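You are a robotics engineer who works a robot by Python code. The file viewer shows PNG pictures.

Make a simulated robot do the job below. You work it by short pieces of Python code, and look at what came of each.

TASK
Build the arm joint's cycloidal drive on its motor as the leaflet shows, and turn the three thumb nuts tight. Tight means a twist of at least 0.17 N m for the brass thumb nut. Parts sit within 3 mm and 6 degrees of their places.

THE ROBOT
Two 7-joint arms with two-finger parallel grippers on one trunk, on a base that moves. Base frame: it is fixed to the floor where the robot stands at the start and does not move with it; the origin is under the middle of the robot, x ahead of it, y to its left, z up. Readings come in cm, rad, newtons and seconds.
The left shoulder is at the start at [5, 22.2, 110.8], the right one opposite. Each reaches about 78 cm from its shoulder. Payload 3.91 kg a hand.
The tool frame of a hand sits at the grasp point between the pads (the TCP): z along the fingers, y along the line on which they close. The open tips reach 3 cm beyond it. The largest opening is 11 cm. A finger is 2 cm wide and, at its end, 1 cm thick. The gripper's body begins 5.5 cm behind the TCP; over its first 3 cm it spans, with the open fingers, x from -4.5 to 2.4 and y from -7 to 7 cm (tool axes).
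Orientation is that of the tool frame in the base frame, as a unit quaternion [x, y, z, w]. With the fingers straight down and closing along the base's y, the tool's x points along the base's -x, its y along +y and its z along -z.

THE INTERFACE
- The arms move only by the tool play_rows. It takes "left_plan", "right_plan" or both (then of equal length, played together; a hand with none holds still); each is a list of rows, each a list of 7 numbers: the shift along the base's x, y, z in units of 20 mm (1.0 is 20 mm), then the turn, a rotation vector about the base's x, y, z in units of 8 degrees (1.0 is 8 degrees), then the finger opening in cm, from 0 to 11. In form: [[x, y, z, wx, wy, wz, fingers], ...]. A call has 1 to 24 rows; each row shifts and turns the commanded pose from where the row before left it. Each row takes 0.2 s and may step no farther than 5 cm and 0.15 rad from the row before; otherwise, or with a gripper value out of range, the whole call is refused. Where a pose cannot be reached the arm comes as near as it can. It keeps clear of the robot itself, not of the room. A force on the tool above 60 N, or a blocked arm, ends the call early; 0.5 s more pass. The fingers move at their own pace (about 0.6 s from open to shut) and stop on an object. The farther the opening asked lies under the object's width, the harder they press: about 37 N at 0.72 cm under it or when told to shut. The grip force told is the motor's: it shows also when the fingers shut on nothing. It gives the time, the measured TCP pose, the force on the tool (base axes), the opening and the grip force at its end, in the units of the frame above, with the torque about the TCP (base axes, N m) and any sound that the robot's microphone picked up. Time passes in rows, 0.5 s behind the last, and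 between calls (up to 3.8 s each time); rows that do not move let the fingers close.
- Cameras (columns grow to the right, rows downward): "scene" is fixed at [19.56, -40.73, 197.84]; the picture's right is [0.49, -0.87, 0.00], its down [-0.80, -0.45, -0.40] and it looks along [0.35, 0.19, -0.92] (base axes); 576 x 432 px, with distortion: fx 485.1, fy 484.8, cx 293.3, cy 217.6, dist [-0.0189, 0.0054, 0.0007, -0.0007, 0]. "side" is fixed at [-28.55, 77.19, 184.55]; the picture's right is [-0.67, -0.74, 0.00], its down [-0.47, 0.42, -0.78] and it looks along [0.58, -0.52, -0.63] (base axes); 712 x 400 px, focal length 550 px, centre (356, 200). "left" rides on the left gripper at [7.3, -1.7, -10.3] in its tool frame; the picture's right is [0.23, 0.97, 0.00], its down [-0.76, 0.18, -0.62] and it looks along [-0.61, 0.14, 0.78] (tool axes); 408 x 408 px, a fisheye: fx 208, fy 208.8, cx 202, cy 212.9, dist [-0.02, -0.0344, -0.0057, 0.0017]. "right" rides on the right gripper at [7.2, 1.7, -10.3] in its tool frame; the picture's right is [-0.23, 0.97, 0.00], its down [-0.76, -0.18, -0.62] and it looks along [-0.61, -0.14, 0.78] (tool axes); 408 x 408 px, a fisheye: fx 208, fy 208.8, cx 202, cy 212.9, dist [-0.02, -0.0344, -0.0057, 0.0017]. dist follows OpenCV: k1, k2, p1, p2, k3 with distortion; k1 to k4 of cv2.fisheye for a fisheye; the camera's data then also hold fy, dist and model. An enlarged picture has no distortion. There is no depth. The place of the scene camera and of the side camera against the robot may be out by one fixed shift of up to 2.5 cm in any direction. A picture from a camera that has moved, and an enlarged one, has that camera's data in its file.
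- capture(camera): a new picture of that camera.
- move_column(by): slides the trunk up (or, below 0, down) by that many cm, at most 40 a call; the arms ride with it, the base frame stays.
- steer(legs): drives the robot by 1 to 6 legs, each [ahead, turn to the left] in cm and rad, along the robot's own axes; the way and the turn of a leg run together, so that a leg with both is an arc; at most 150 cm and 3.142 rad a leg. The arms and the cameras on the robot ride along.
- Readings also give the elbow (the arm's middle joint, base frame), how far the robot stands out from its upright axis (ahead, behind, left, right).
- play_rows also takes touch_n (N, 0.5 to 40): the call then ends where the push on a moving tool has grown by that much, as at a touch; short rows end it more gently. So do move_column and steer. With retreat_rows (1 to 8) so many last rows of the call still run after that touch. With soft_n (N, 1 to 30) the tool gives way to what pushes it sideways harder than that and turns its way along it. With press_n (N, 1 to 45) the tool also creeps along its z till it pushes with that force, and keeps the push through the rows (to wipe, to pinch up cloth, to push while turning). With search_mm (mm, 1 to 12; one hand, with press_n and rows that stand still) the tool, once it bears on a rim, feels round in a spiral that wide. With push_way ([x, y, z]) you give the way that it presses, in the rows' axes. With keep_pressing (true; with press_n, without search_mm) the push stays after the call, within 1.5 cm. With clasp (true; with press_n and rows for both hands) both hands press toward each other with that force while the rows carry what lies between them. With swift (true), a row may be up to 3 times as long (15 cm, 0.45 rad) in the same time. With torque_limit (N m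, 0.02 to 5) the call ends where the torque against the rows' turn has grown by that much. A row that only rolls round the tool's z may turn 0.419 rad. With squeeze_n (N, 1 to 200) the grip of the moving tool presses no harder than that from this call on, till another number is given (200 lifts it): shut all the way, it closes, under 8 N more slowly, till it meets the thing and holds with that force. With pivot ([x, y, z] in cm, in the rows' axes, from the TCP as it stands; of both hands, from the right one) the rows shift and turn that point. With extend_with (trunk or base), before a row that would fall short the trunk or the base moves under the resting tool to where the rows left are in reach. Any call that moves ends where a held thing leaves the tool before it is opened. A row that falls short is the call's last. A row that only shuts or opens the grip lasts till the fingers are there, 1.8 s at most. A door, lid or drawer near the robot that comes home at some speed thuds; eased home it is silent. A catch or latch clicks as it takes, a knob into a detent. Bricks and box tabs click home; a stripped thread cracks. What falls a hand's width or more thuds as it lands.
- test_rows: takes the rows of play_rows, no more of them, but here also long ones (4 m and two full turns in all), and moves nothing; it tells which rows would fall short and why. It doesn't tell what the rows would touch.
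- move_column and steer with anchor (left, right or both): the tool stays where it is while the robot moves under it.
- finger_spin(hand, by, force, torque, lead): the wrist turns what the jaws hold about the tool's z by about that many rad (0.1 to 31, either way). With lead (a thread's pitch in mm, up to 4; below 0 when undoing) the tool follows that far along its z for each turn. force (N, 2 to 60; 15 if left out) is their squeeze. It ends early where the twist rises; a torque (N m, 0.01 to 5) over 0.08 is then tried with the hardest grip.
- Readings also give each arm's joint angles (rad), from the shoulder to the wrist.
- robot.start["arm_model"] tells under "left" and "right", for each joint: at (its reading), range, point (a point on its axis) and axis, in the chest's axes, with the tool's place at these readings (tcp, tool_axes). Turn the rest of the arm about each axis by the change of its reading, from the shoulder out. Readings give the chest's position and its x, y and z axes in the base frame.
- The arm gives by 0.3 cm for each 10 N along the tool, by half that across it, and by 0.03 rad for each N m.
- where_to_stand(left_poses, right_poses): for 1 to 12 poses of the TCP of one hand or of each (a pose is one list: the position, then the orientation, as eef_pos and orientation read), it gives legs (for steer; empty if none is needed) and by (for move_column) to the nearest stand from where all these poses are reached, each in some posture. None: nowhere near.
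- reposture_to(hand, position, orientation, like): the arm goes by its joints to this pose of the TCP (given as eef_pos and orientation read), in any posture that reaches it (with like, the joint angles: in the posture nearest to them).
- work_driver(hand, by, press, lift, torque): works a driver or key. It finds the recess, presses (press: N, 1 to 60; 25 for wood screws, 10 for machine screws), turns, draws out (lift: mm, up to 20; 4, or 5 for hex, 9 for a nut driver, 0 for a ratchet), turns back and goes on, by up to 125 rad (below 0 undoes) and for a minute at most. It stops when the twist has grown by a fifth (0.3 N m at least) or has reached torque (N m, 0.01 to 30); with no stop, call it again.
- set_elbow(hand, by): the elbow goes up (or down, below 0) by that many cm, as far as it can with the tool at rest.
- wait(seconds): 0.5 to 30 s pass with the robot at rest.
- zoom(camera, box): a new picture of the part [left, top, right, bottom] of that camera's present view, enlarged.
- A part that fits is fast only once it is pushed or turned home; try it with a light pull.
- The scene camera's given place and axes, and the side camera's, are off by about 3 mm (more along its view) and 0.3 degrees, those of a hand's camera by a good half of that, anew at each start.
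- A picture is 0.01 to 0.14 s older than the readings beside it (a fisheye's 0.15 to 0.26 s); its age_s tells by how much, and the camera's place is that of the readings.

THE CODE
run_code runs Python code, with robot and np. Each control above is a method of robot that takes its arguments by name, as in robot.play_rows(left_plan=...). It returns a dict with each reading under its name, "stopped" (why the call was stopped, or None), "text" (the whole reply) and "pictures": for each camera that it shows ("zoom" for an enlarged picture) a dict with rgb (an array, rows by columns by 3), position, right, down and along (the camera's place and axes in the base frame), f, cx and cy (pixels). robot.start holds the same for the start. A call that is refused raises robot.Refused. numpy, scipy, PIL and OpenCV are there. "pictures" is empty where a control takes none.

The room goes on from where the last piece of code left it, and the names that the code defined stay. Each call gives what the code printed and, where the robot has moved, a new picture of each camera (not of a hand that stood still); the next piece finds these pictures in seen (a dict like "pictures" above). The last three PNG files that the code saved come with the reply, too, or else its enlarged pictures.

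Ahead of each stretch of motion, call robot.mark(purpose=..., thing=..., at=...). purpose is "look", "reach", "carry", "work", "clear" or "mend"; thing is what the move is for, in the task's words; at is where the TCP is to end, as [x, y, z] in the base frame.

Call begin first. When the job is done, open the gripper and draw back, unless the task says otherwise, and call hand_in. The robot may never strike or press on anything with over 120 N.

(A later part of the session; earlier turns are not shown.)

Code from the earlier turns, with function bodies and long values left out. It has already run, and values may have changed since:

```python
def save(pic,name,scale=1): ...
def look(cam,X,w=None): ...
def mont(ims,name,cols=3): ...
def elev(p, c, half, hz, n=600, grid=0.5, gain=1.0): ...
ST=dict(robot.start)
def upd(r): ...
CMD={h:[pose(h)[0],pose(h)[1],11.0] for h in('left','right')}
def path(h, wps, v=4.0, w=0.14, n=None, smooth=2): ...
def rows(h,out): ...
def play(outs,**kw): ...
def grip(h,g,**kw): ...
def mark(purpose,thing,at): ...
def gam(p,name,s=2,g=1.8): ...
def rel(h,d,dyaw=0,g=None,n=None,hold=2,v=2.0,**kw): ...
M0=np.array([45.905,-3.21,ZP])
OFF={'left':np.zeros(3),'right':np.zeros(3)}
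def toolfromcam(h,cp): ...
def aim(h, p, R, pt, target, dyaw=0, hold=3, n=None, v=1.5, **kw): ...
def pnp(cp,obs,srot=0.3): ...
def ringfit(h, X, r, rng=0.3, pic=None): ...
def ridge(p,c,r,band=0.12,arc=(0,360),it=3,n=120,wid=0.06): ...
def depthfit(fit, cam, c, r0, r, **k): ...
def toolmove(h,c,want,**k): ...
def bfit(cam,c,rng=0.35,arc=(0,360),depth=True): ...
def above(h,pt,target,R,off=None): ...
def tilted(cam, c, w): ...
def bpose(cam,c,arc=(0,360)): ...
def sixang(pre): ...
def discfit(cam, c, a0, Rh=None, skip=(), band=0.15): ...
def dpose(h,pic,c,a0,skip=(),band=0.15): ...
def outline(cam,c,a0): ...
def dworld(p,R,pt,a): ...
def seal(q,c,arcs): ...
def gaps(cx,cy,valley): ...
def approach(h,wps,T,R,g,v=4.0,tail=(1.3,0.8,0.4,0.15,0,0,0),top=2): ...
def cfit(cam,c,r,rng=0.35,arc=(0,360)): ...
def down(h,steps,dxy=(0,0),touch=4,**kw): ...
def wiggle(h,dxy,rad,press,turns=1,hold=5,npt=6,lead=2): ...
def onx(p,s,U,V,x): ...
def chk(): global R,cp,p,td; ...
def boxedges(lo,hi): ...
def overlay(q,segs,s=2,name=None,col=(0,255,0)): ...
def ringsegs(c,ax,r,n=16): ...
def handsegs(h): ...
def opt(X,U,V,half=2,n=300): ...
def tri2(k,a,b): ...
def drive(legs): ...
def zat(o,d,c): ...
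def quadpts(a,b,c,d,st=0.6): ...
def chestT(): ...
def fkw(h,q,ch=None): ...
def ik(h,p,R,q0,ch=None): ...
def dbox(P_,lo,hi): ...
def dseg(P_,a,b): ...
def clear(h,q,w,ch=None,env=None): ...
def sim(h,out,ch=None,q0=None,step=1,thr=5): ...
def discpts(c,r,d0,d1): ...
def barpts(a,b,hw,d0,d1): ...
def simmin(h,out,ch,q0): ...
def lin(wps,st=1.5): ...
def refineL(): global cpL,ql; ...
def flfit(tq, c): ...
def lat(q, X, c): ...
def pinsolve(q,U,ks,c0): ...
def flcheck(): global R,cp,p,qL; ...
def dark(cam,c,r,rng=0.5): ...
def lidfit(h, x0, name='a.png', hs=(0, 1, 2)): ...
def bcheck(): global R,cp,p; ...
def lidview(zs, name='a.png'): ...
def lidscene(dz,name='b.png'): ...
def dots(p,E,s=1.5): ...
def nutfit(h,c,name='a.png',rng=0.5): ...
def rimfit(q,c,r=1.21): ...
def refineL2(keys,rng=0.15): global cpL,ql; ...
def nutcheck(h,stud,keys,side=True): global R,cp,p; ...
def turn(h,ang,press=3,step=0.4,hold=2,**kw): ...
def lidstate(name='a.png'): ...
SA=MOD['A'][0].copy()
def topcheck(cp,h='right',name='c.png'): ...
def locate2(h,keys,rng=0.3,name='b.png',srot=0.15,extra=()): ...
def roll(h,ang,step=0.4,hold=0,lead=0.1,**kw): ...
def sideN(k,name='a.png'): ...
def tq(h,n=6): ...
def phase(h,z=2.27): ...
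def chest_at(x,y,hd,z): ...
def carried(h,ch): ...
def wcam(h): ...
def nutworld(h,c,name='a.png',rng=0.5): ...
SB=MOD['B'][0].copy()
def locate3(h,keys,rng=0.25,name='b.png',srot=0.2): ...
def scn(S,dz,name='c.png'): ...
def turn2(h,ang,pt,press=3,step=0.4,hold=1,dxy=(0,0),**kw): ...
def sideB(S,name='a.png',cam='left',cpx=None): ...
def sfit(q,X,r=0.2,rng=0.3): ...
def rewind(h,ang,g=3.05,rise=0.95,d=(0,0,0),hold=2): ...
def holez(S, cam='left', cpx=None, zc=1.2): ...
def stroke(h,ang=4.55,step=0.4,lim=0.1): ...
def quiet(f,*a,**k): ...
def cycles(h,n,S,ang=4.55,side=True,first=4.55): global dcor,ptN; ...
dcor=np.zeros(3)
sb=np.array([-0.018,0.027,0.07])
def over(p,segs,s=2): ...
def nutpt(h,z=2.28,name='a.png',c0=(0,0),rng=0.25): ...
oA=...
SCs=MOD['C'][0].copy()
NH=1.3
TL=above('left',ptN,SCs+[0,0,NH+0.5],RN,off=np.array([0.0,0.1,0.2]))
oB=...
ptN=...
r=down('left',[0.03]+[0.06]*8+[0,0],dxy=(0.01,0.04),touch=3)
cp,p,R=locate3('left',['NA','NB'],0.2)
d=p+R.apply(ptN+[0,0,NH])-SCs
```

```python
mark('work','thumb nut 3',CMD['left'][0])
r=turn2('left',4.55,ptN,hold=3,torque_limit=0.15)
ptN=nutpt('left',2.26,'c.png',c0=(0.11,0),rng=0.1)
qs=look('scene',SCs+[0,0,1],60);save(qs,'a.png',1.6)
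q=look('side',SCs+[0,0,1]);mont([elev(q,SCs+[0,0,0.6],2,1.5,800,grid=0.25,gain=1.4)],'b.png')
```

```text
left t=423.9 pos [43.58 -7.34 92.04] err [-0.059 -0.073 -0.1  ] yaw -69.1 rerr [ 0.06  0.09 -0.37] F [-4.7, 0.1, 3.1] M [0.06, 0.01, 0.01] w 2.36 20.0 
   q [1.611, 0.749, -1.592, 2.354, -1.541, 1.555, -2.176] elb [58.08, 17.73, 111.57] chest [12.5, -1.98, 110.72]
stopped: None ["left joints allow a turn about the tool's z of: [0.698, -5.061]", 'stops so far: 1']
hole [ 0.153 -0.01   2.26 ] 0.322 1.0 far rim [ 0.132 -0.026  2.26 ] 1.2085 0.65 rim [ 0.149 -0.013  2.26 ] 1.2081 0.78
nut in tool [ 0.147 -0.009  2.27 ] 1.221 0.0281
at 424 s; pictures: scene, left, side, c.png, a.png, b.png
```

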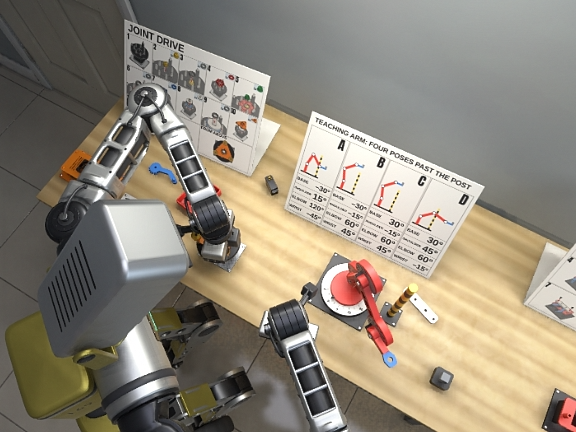

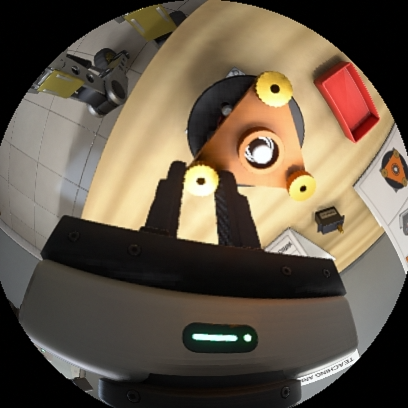

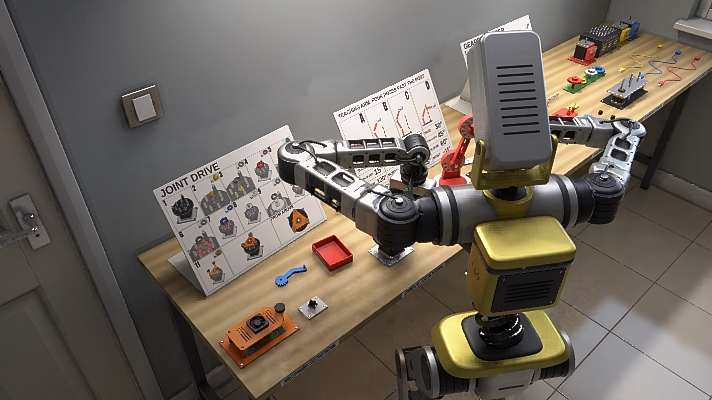

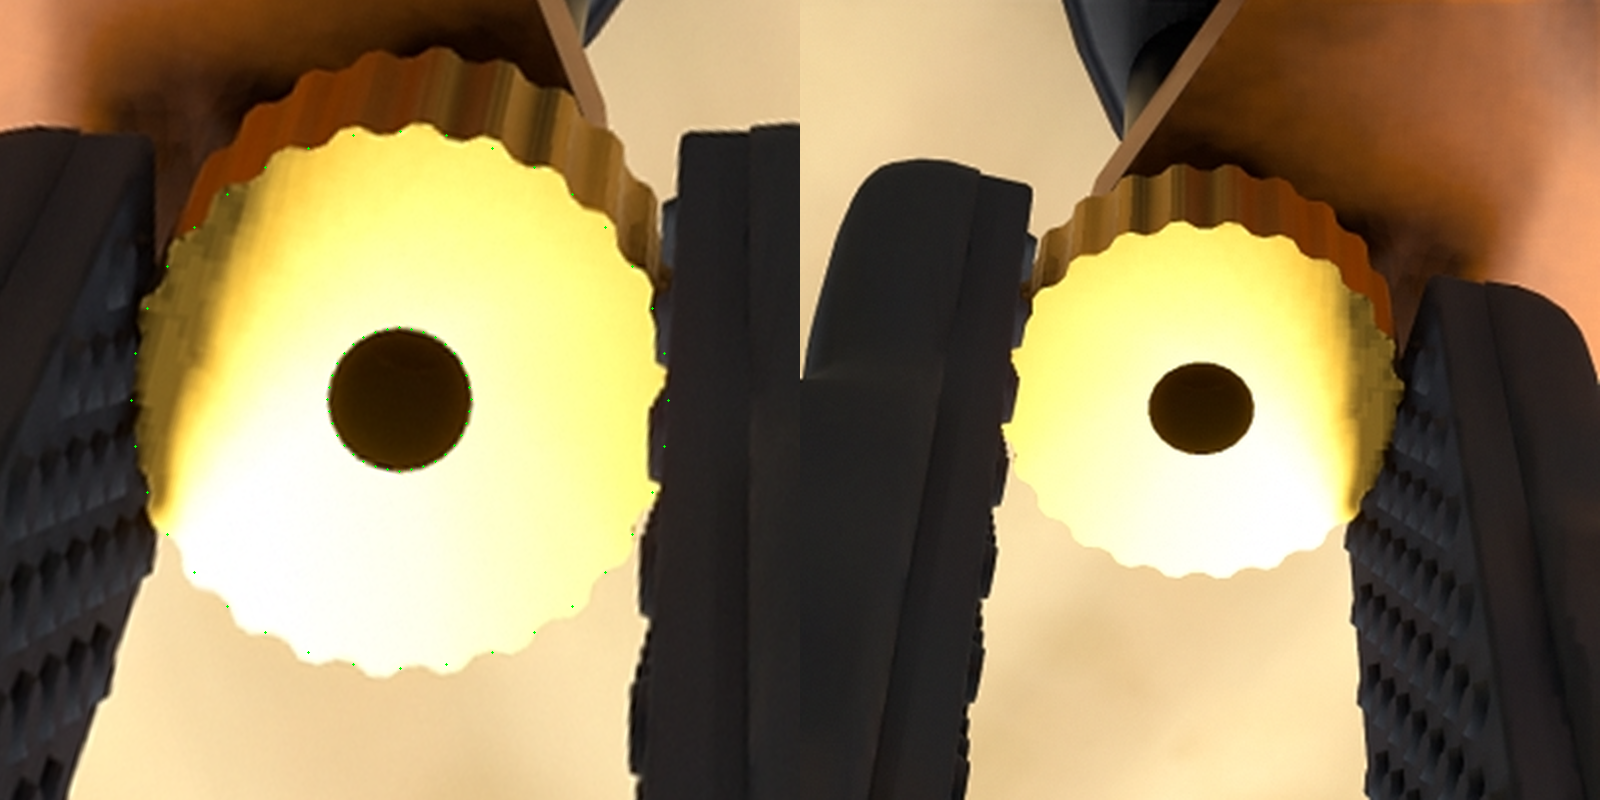

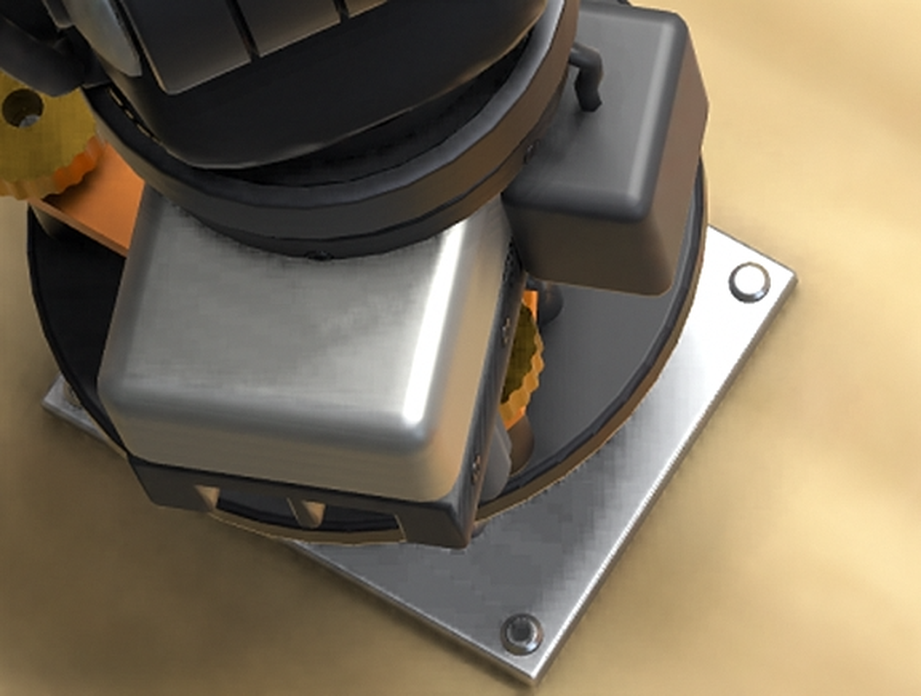

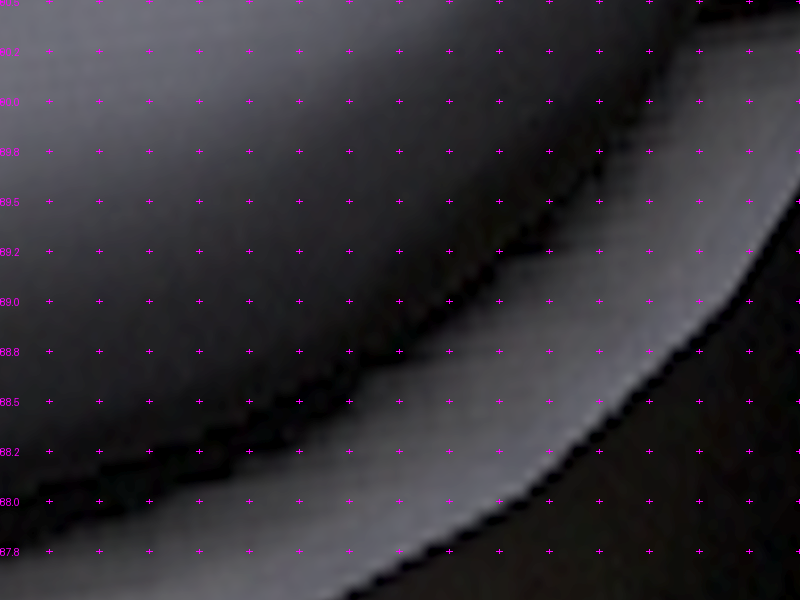

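```python
cp,p,R=locate3('left',['NA','NB'],0.3);print('nut top',p+R.apply(ptN)-SCs)
d=CMD['left'][1].apply([0.12,0,0])+[-0.04,0,0.05]
r=rewind('left',4.55,d=d)
ptN=nutpt('left',2.26,'c.png')
cp,p,R=locate3('left',['NA','NB'],0.3);print('nut top',p+R.apply(ptN)-SCs)
```

```text
locate rms 0.10 tool [43.591 -7.394 91.882] cmd-true [0.048 0.127 0.158] rot err [-0.028 -0.049  0.191]
nut top [-0.027  0.022  1.202]
left t=427.9 pos [43.56 -7.24 92.25] err [ 0.004 -0.084  0.16 ] yaw -167.7 rerr [-0.23 -0.02  0.29] F [1.1, 0.6, -0.1] M [-0.02, 0.03, 0.01] w 3.03 0.1 
   q [1.693, 0.749, -1.667, 2.365, -1.52, 1.496, 2.388] elb [58.22, 17.72, 112.83] chest [12.46, -2.08, 110.51]
stopped: None ["left joints allow a turn about the tool's z of: [5.236, -0.524]", 'stops so far: 1']
hole [0.231 0.026 2.26 ] 0.3202 1.0 far rim [0.259 0.023 2.26 ] 1.2229 0.73 rim [0.245 0.019 2.26 ] 1.2035 0.65
nut in tool [0.128 0.05  2.445] 1.2043 0.0278
locate rms 0.10 tool [43.408 -7.261 92.054] cmd-true [0.147 0.105 0.036] rot err [-0.007 -0.012  0.21 ]
nut top [-0.009 -0.011  1.2  ]
at 428 s; pictures: scene, left, side, c.png, b.png
```

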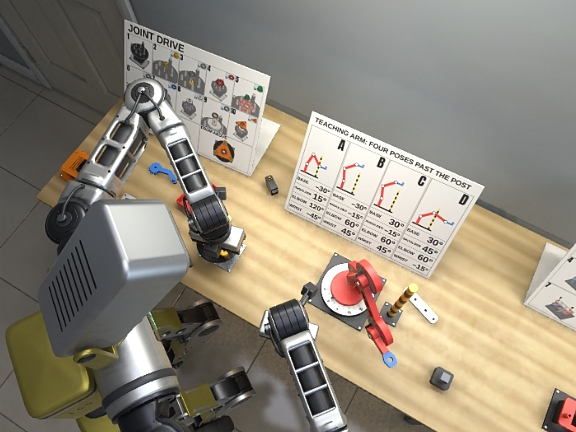

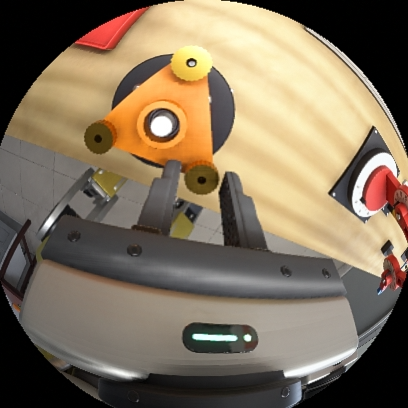

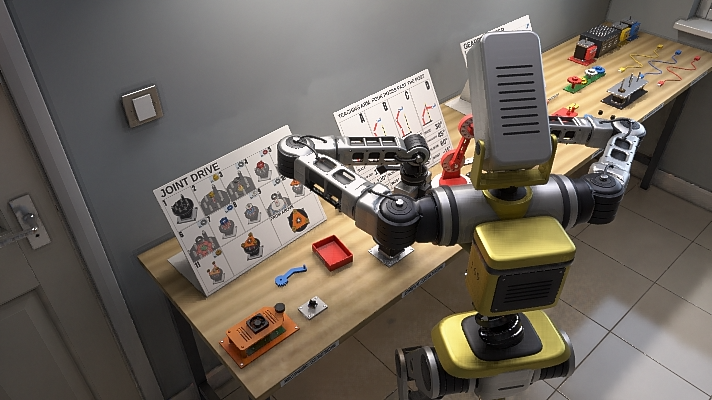

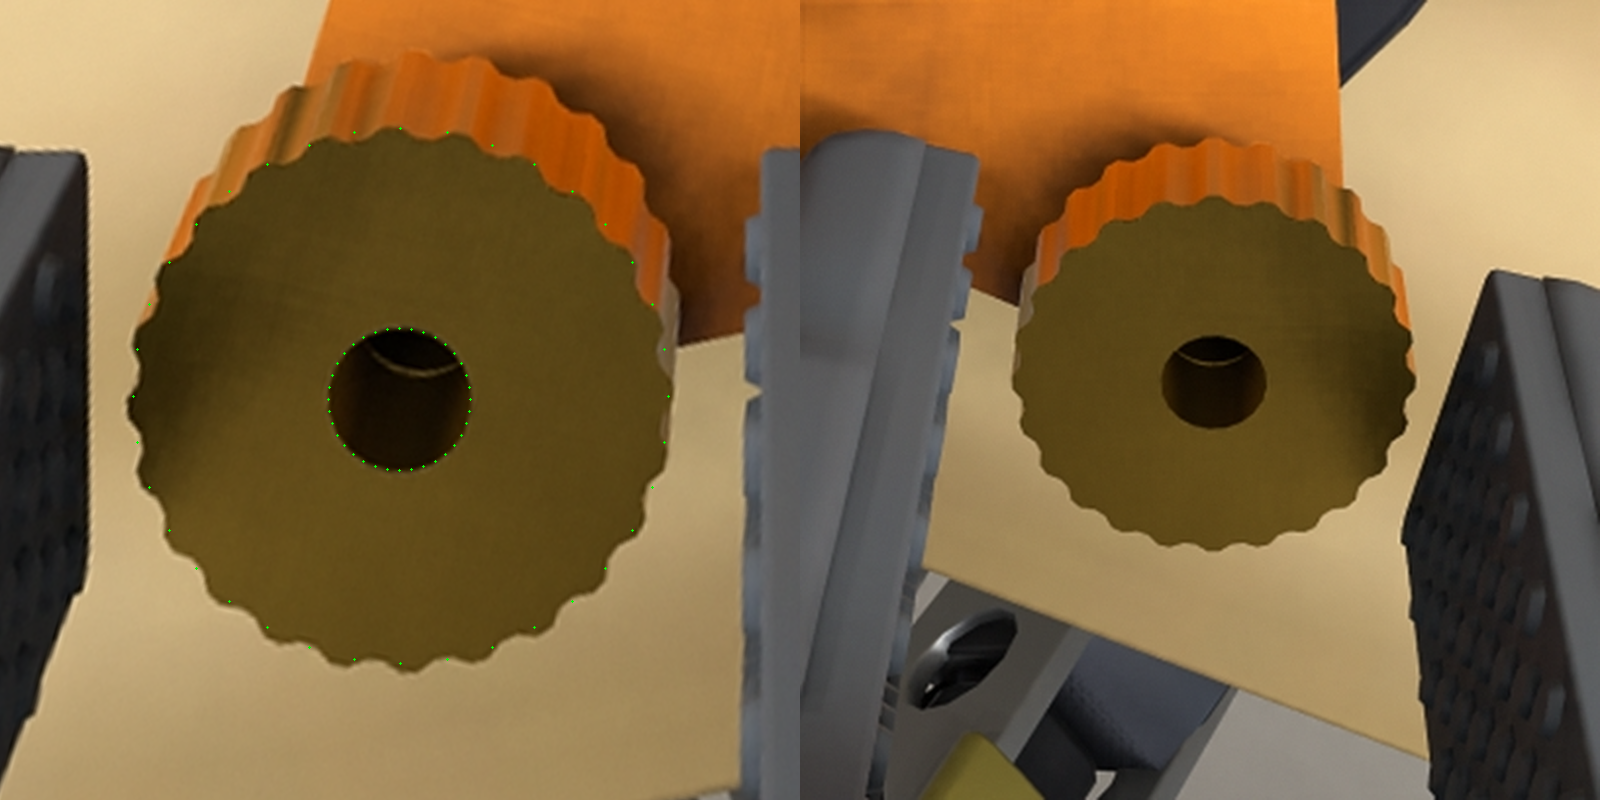

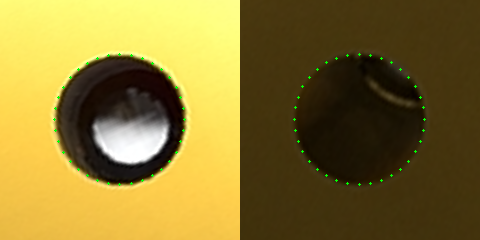

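```python
def cyclesL(n):
    global dcor,ptN
    h='left'
    for i in range(n):
        dcor=CMD[h][1].apply([0.45*ptN[0],0.45*ptN[1],0.6*(ptN[2]-2.28)])
        r,a=quiet(stroke,h,4.55);print('turned %.2f'%a,r['stopped'],'F',ST[h+'_force'],'M',ST[h+'_moment'],'z',ST[h+'_eef_pos'][2])
        if r['stopped']: return a
        r=quiet(rewind,h,a,d=dcor)
        if r['stopped']: print('rewind',r['stopped']);return
        ptN=quiet(nutpt,h,2.3,'c.png',rng=0.3);cp,p,R=quiet(locate3,h,['NA','NB'],0.3);print('nut in tool',ptN,'top',p+R.apply(ptN)-SCs,'F',ST[h+'_force'])
        if np.hypot(*ptN[:2])>0.22 or abs(ptN[2]-2.3)>0.27: print('off centre');return
cyclesL(4)
```

```text
turned 4.56 None F [0.1, 0.9, 4.3] M [-0.02, 0.01, 0.02] z 92.12
nut in tool [-0.008  0.005  2.197] top [-0.017 -0.01   1.106] F [0.2, -0.5, 0.7]
turned 4.56 None F [-2.4, -0.7, 0.0] M [-0.01, -0.03, 0.0] z 91.82
nut in tool [ 0.078 -0.065  2.31 ] top [-0.026 -0.009  1.039] F [0.2, 1.0, 0.1]
turned 4.55 None F [-0.8, 0.3, 3.5] M [0.02, 0.07, 0.08] z 91.8
nut in tool [-0.041  0.033  2.237] top [-0.022 -0.008  0.952] F [0.0, 0.8, 0.4]
turned 4.55 None F [-2.4, 1.1, -0.7] M [-0.01, 0.09, 0.0] z 91.6
nut in tool [-0.023 -0.064  2.263] top [-0.024 -0.01   0.886] F [0.4, 1.0, -1.2]
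at 461 s; pictures: scene, left, side, c.png, b.png
```

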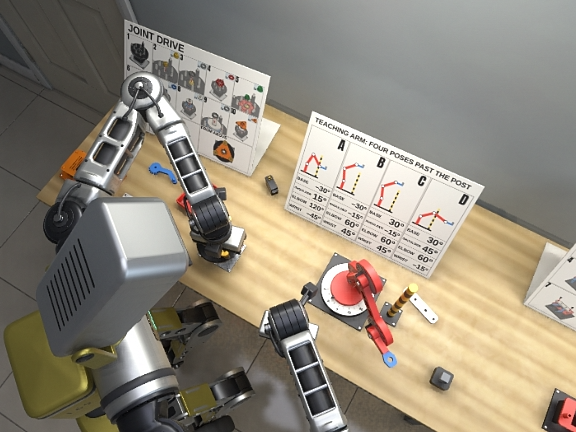

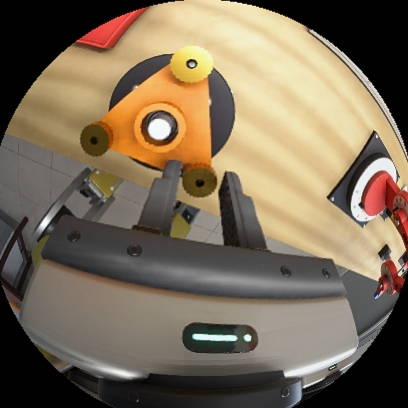

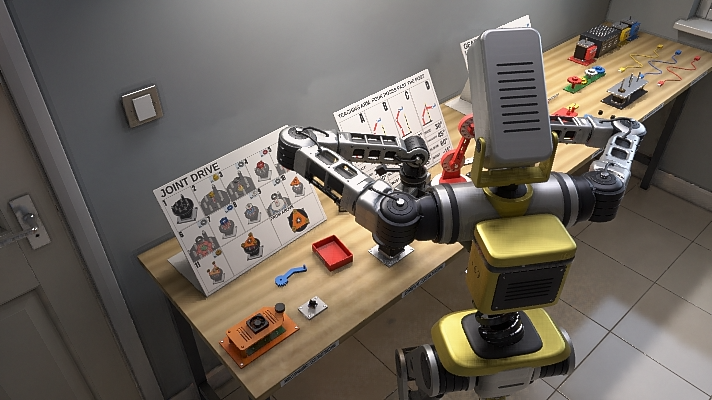

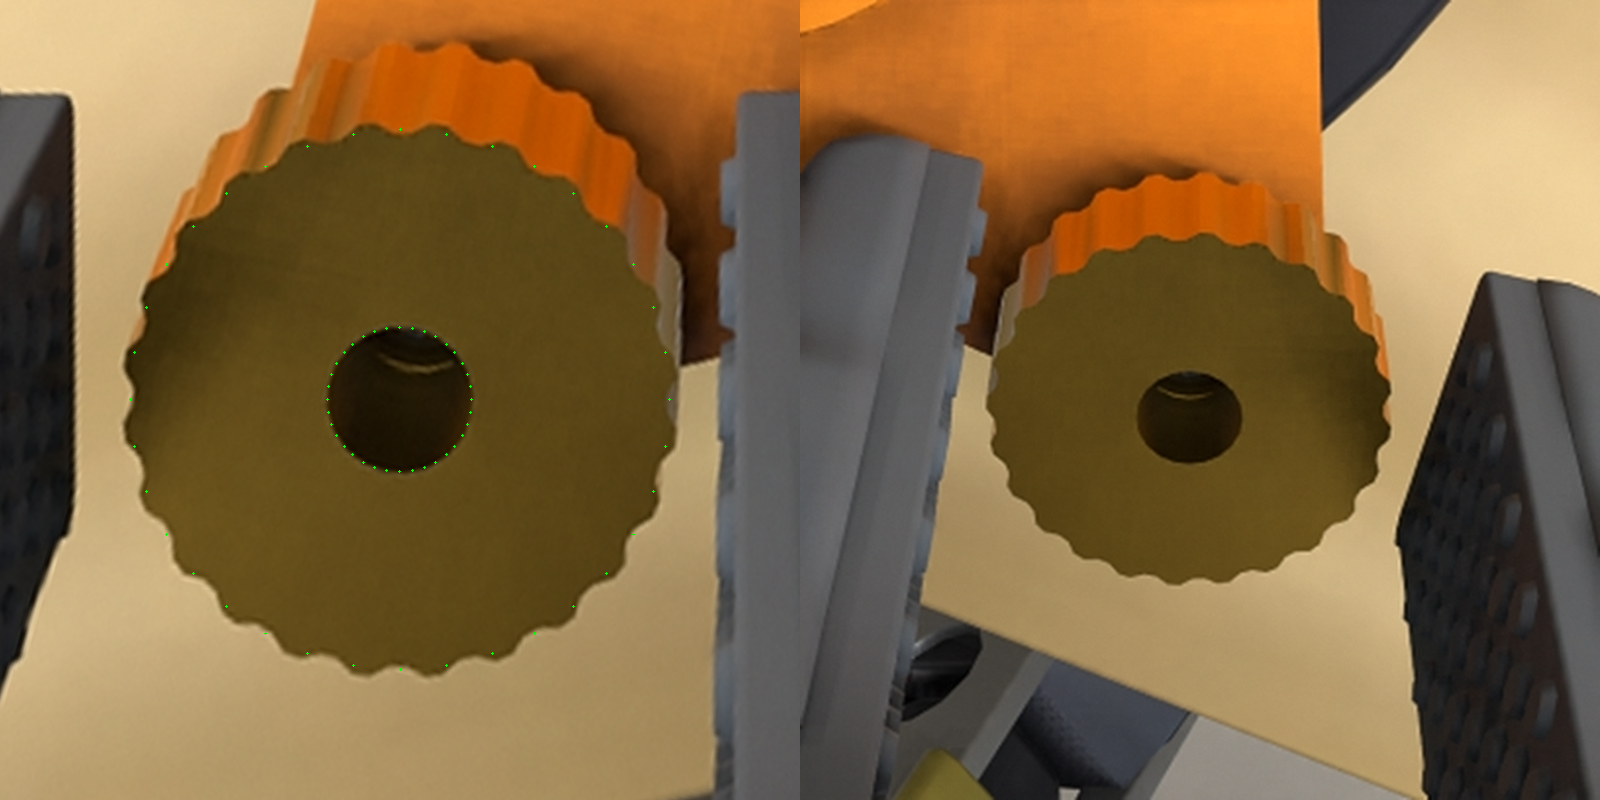

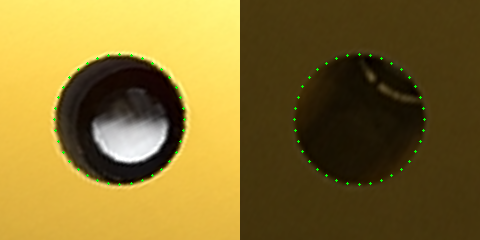

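```python
grip('left',0,squeeze_n=200)
r,a=roll('left',3.4,0.3,torque_limit=0.25)
upd(robot.wait(seconds=1.5));m=tq('left',2)
```

```text
left t=461.1 pos [43.72 -7.16 91.68] err [ 0.093 -0.01  -0.079] yaw -166.4 rerr [-0.24  0.09  0.33] F [0.4, 1.7, 0.9] M [0.11, 0.0, -0.02] w 2.34 36.9 
   q [1.782, 0.735, -1.803, 2.36, -1.525, 1.395, 2.402] elb [57.67, 17.48, 115.42] chest [12.64, -2.05, 111.1]
stopped: None ["left joints allow a turn about the tool's z of: [5.411, -0.524]", 'stops so far: 1']
left t=465.3 pos [43.49 -7.18 91.6 ] err [-0.137 -0.03  -0.105] yaw -1.3 rerr [0.12 0.11 0.32] F [-2.9, -0.8, 2.3] M [0.01, 0.1, 0.24] w 2.34 36.5 
   q [1.751, 0.735, -1.761, 2.358, -1.52, 1.428, -0.99] elb [57.92, 17.3, 114.59] chest [12.54, -2.05, 110.8]
stopped: None ["left joints allow a turn about the tool's z of: [1.92, -4.014]", 'stops so far: 1']
turned 3.40
mean moment [0.    0.075 0.055] [0.01  0.015 0.005]
at 468 s; pictures: scene, left, side
```

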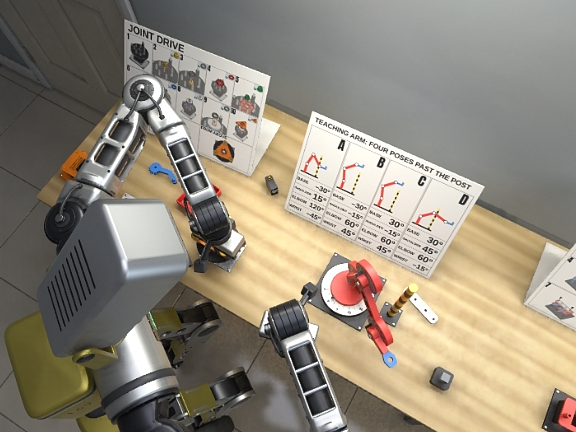

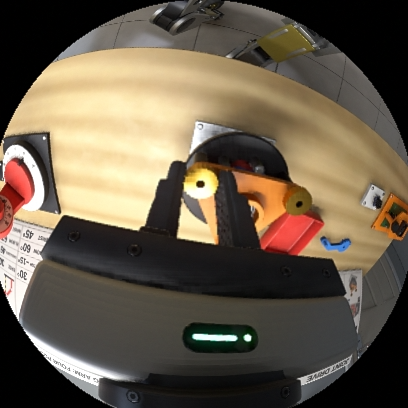

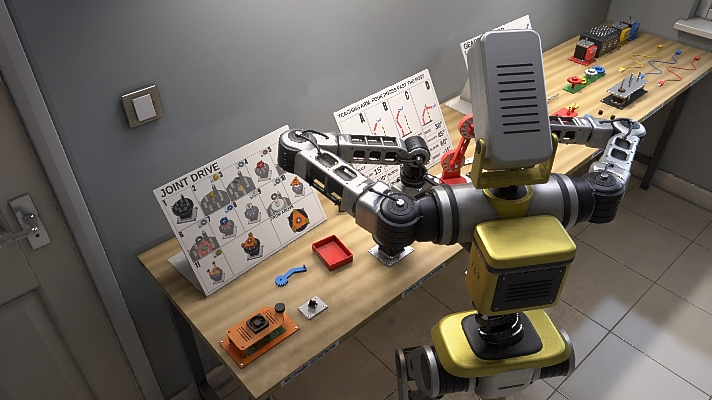

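```python
ph=phase('left')
r,a=roll('left',1.0,0.045,torque_limit=0.22)
ph=phase('left')
```

```text
knurl phase 6.26 deg
left t=473.3 pos [43.55 -7.2  91.64] err [-0.077 -0.05  -0.049] yaw -40.1 rerr [-0.41 -0.03 18.74] F [-0.5, -0.5, -0.4] M [-0.02, -0.07, -0.14] w 2.34 36.7 
   q [1.728, 0.74, -1.752, 2.363, -1.546, 1.433, -1.667] elb [58.11, 17.76, 114.51] chest [12.69, -2.06, 111.26]
stopped: stopped in row 18 (left hand): the torque grew by the amount asked; the commanded pose is now the measured one ["left joints allow a turn about the tool's z of: [1.222, -4.538]", 'stops so far: 1', 'stopped in row 18 (left hand): the torque grew by the amount asked; the commanded pose is now the measured one']
turned 0.67
knurl phase -4.20 deg
at 473 s; pictures: scene, left, side, 1187_zoom.png, 1190_zoom.png
```

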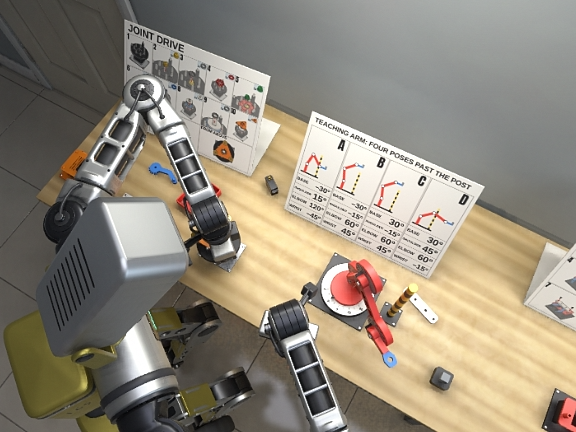

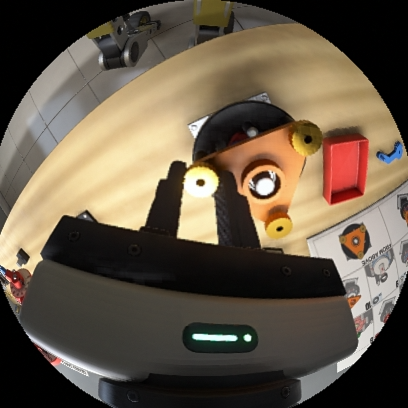

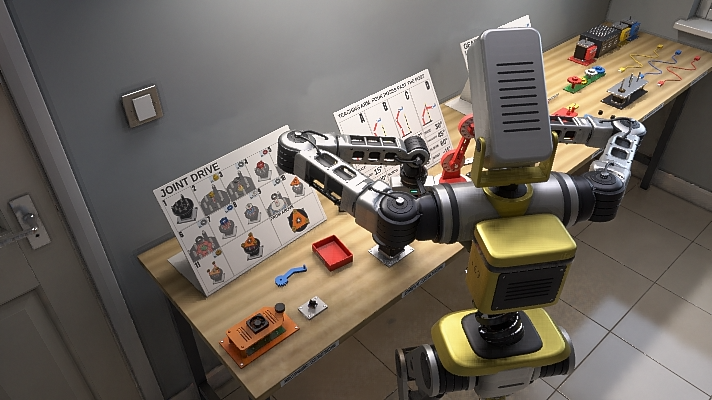

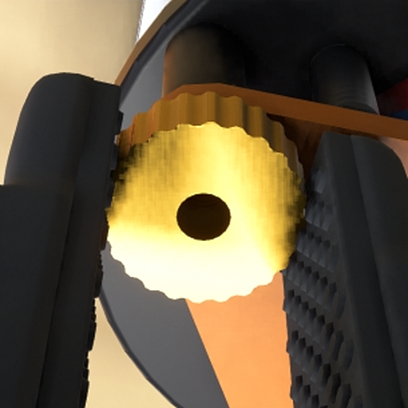

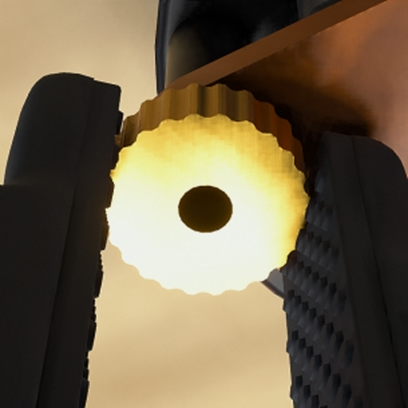

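```python
pL=CMD['left'][0].copy();R0=CMD['left'][1]
o=[[pL,R0,3.05],[pL+[0,0,0.7],R0,3.05]];sv=CMD['left'];CMD['left']=o[-1]
PK=np.array([54,8,99.])
o+=path('left',[(pL+[0,0,3],R0,3.05),([48,-2,98],R0,5),(PK,R0,6)]);o+=[o[-1]]*2;CMD['left']=sv
t=robot.test_rows(left_plan=rows('left',o))['text'];print(t);q=sim('left',o,step=3,thr=6)
if t.startswith('every'):
    mark('clear','thumb nut 3',PK)
    r=play({'left':o})
    qs=look('scene',M0+[0,0,1],66);save(qs,'a.png',2)
    ql=look('left',M0,110);gam(ql,'b.png',2.5,1.3)
    for k,S in(('A',SA),('B',SB),('C',SCs)):
        qq=look('scene',S+[0,0,1],60);c=dark(qq,np.r_[S[:2],89.25+0.07],0.32,0.3);print(k,c[0]-sb-S,c[1:])
    qq=look('scene',[66,25,90],150);save(qq,'c.png',2.4)
```

```text
every row is in reach
0 [43.6 -7.2 91.7] yaw -40 e 0.0 elb [ 58.  17. 115.] q7 -1.67 {'motor': (0.3, 'fing')}
3 [45.3 -5.2 95.8] yaw -40 e 0.0 elb [ 57.  21. 116.] q7 -1.77 {'motor': (4.4, 'fing')}
6 [50.6  2.3 98.4] yaw -40 e 0.0 elb [ 53.  31. 115.] q7 -2.12 {}
9 [54.  8. 99.] yaw -40 e 0.0 elb [ 49.  36. 113.] q7 -2.38 {}
11 [54.  8. 99.] yaw -40 e 0.0 elb [ 49.  36. 113.] q7 -2.38 {}
left t=476.1 pos [54.24  7.89 98.95] err [ 0.24 -0.11 -0.05] yaw -39.4 rerr [-0.37 -0.35  0.81] F [0.1, 0.5, 0.7] M [0.0, -0.03, -0.02] w 5.96 0.0 
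   q [1.845, 1.45, -1.576, 2.32, -1.368, 1.733, -2.381] elb [48.73, 36.26, 112.6] chest [12.69, -2.07, 111.26]
stopped: None ["left joints allow a turn about the tool's z of: [0.524, -5.236]", 'stops so far: 1']
A [-0.024 -0.014  0.84 ] (0.3198, 1.0)
B [-0.012 -0.014  0.84 ] (0.3235, 1.0)
C [-0.005  0.     0.84 ] (0.3221, 1.0)
at 476 s; pictures: scene, left, side, a.png, b.png, c.png
```

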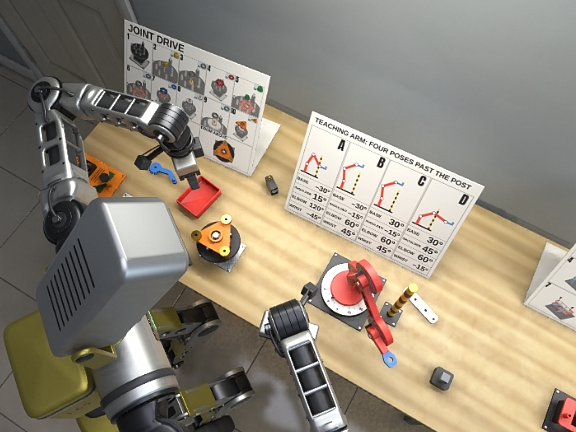

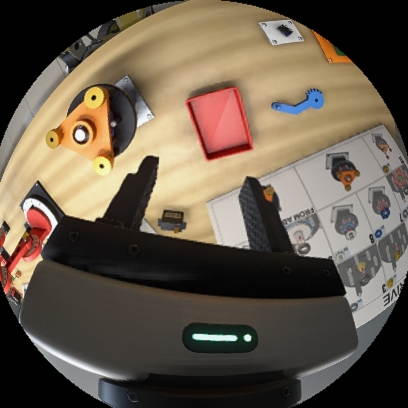

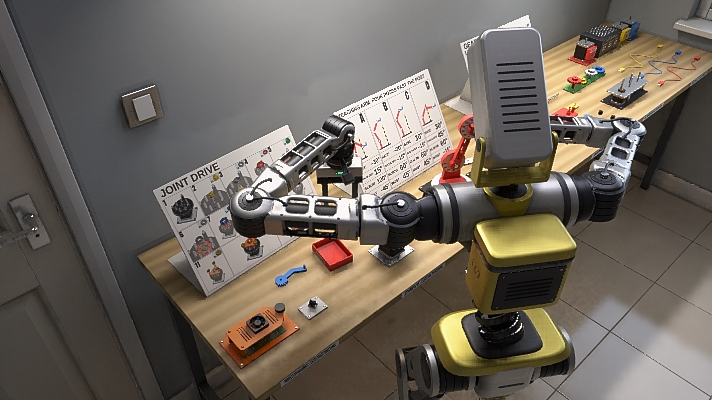

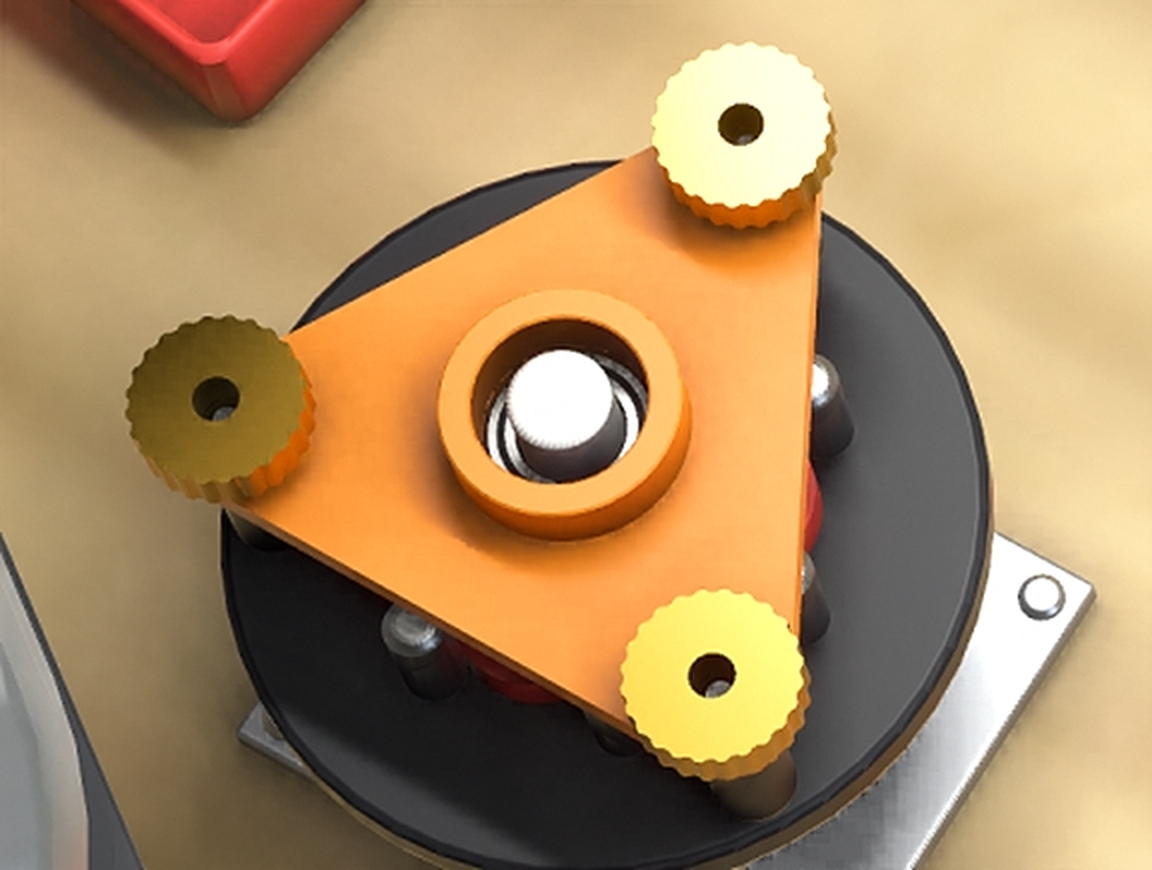

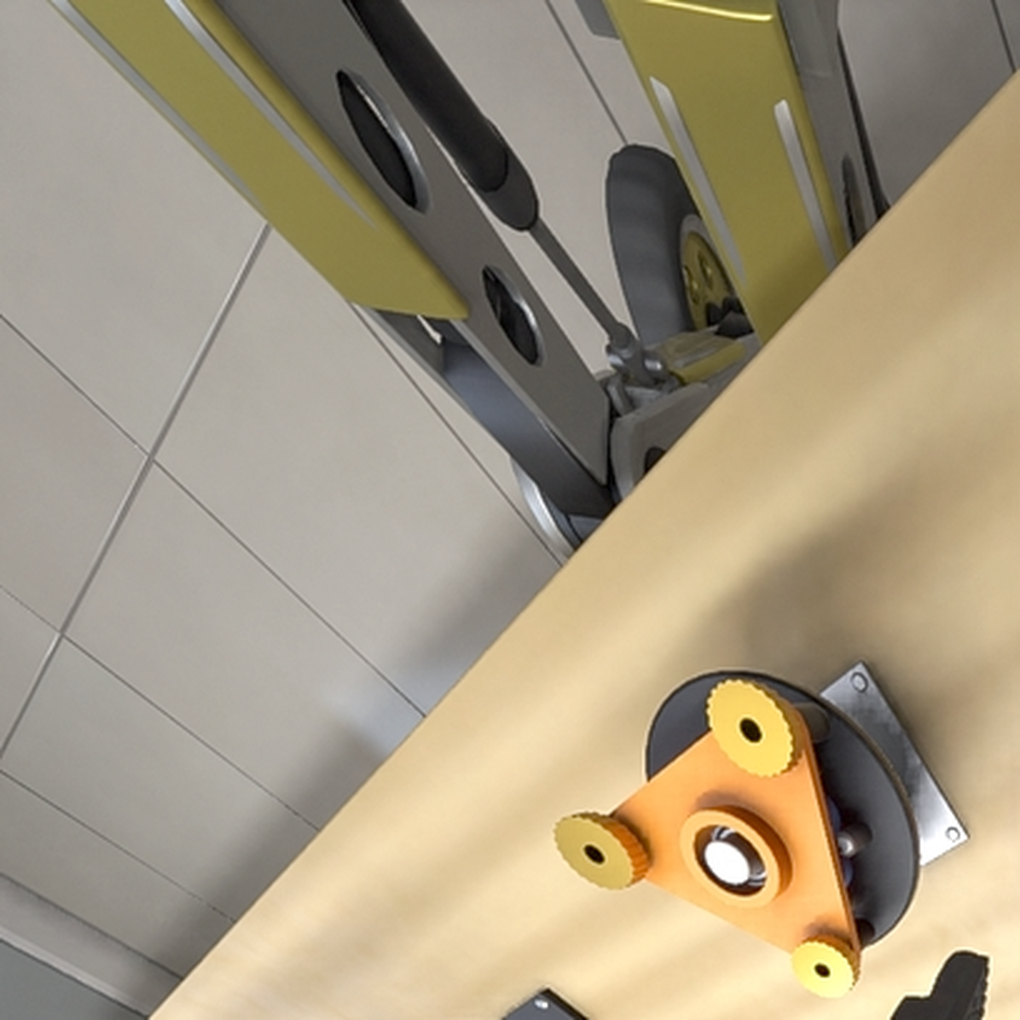

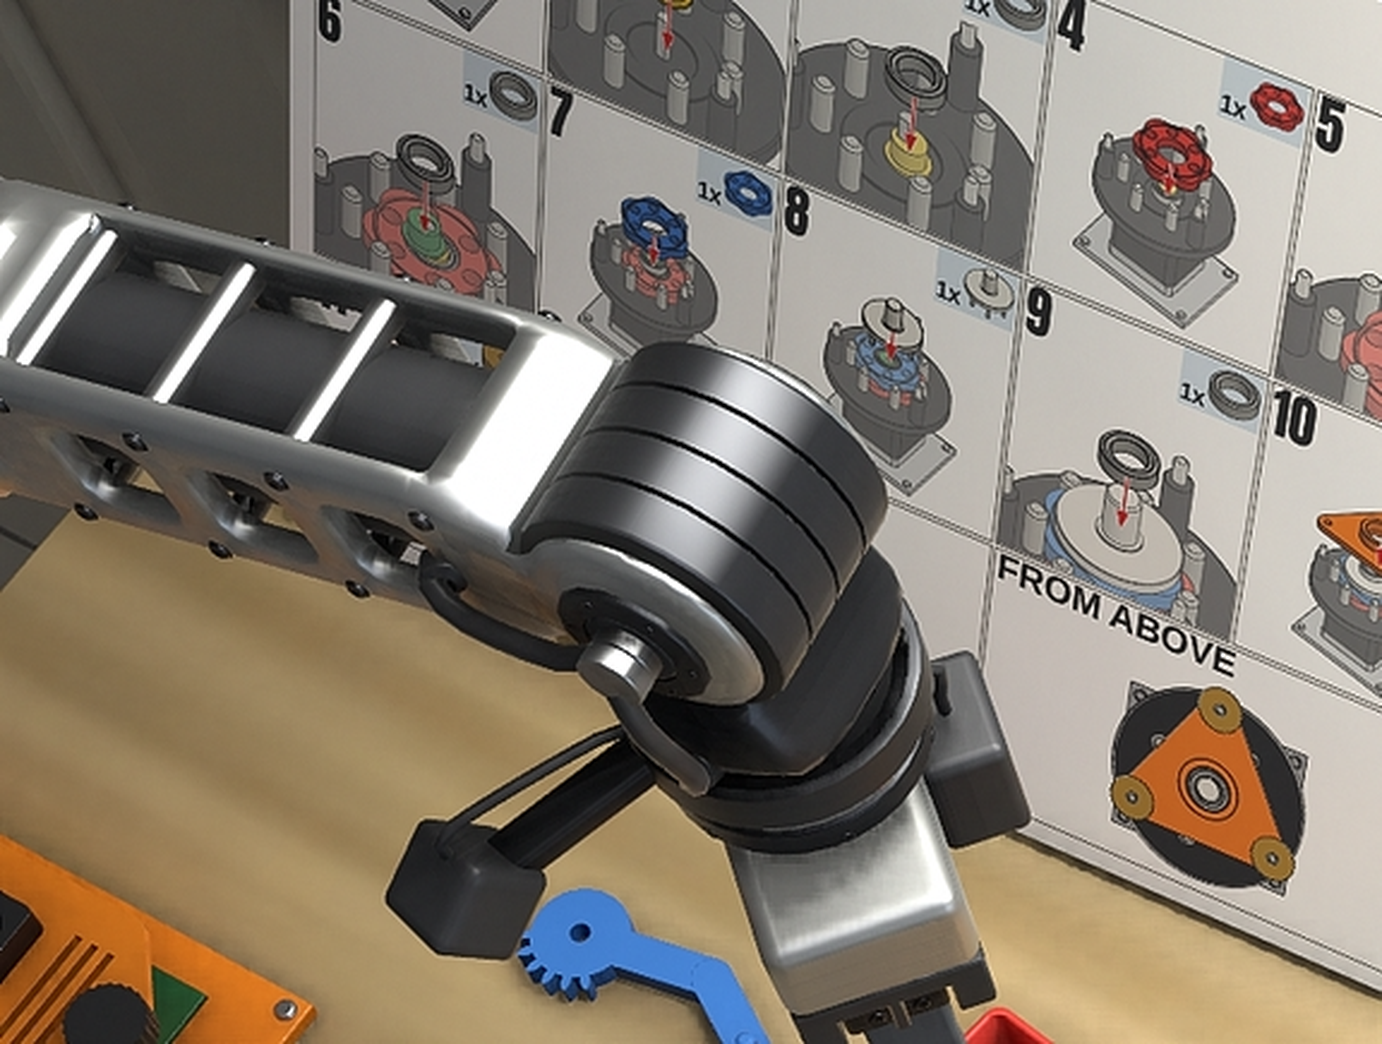

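Request:
hand_in()

```text
Handed in.
```

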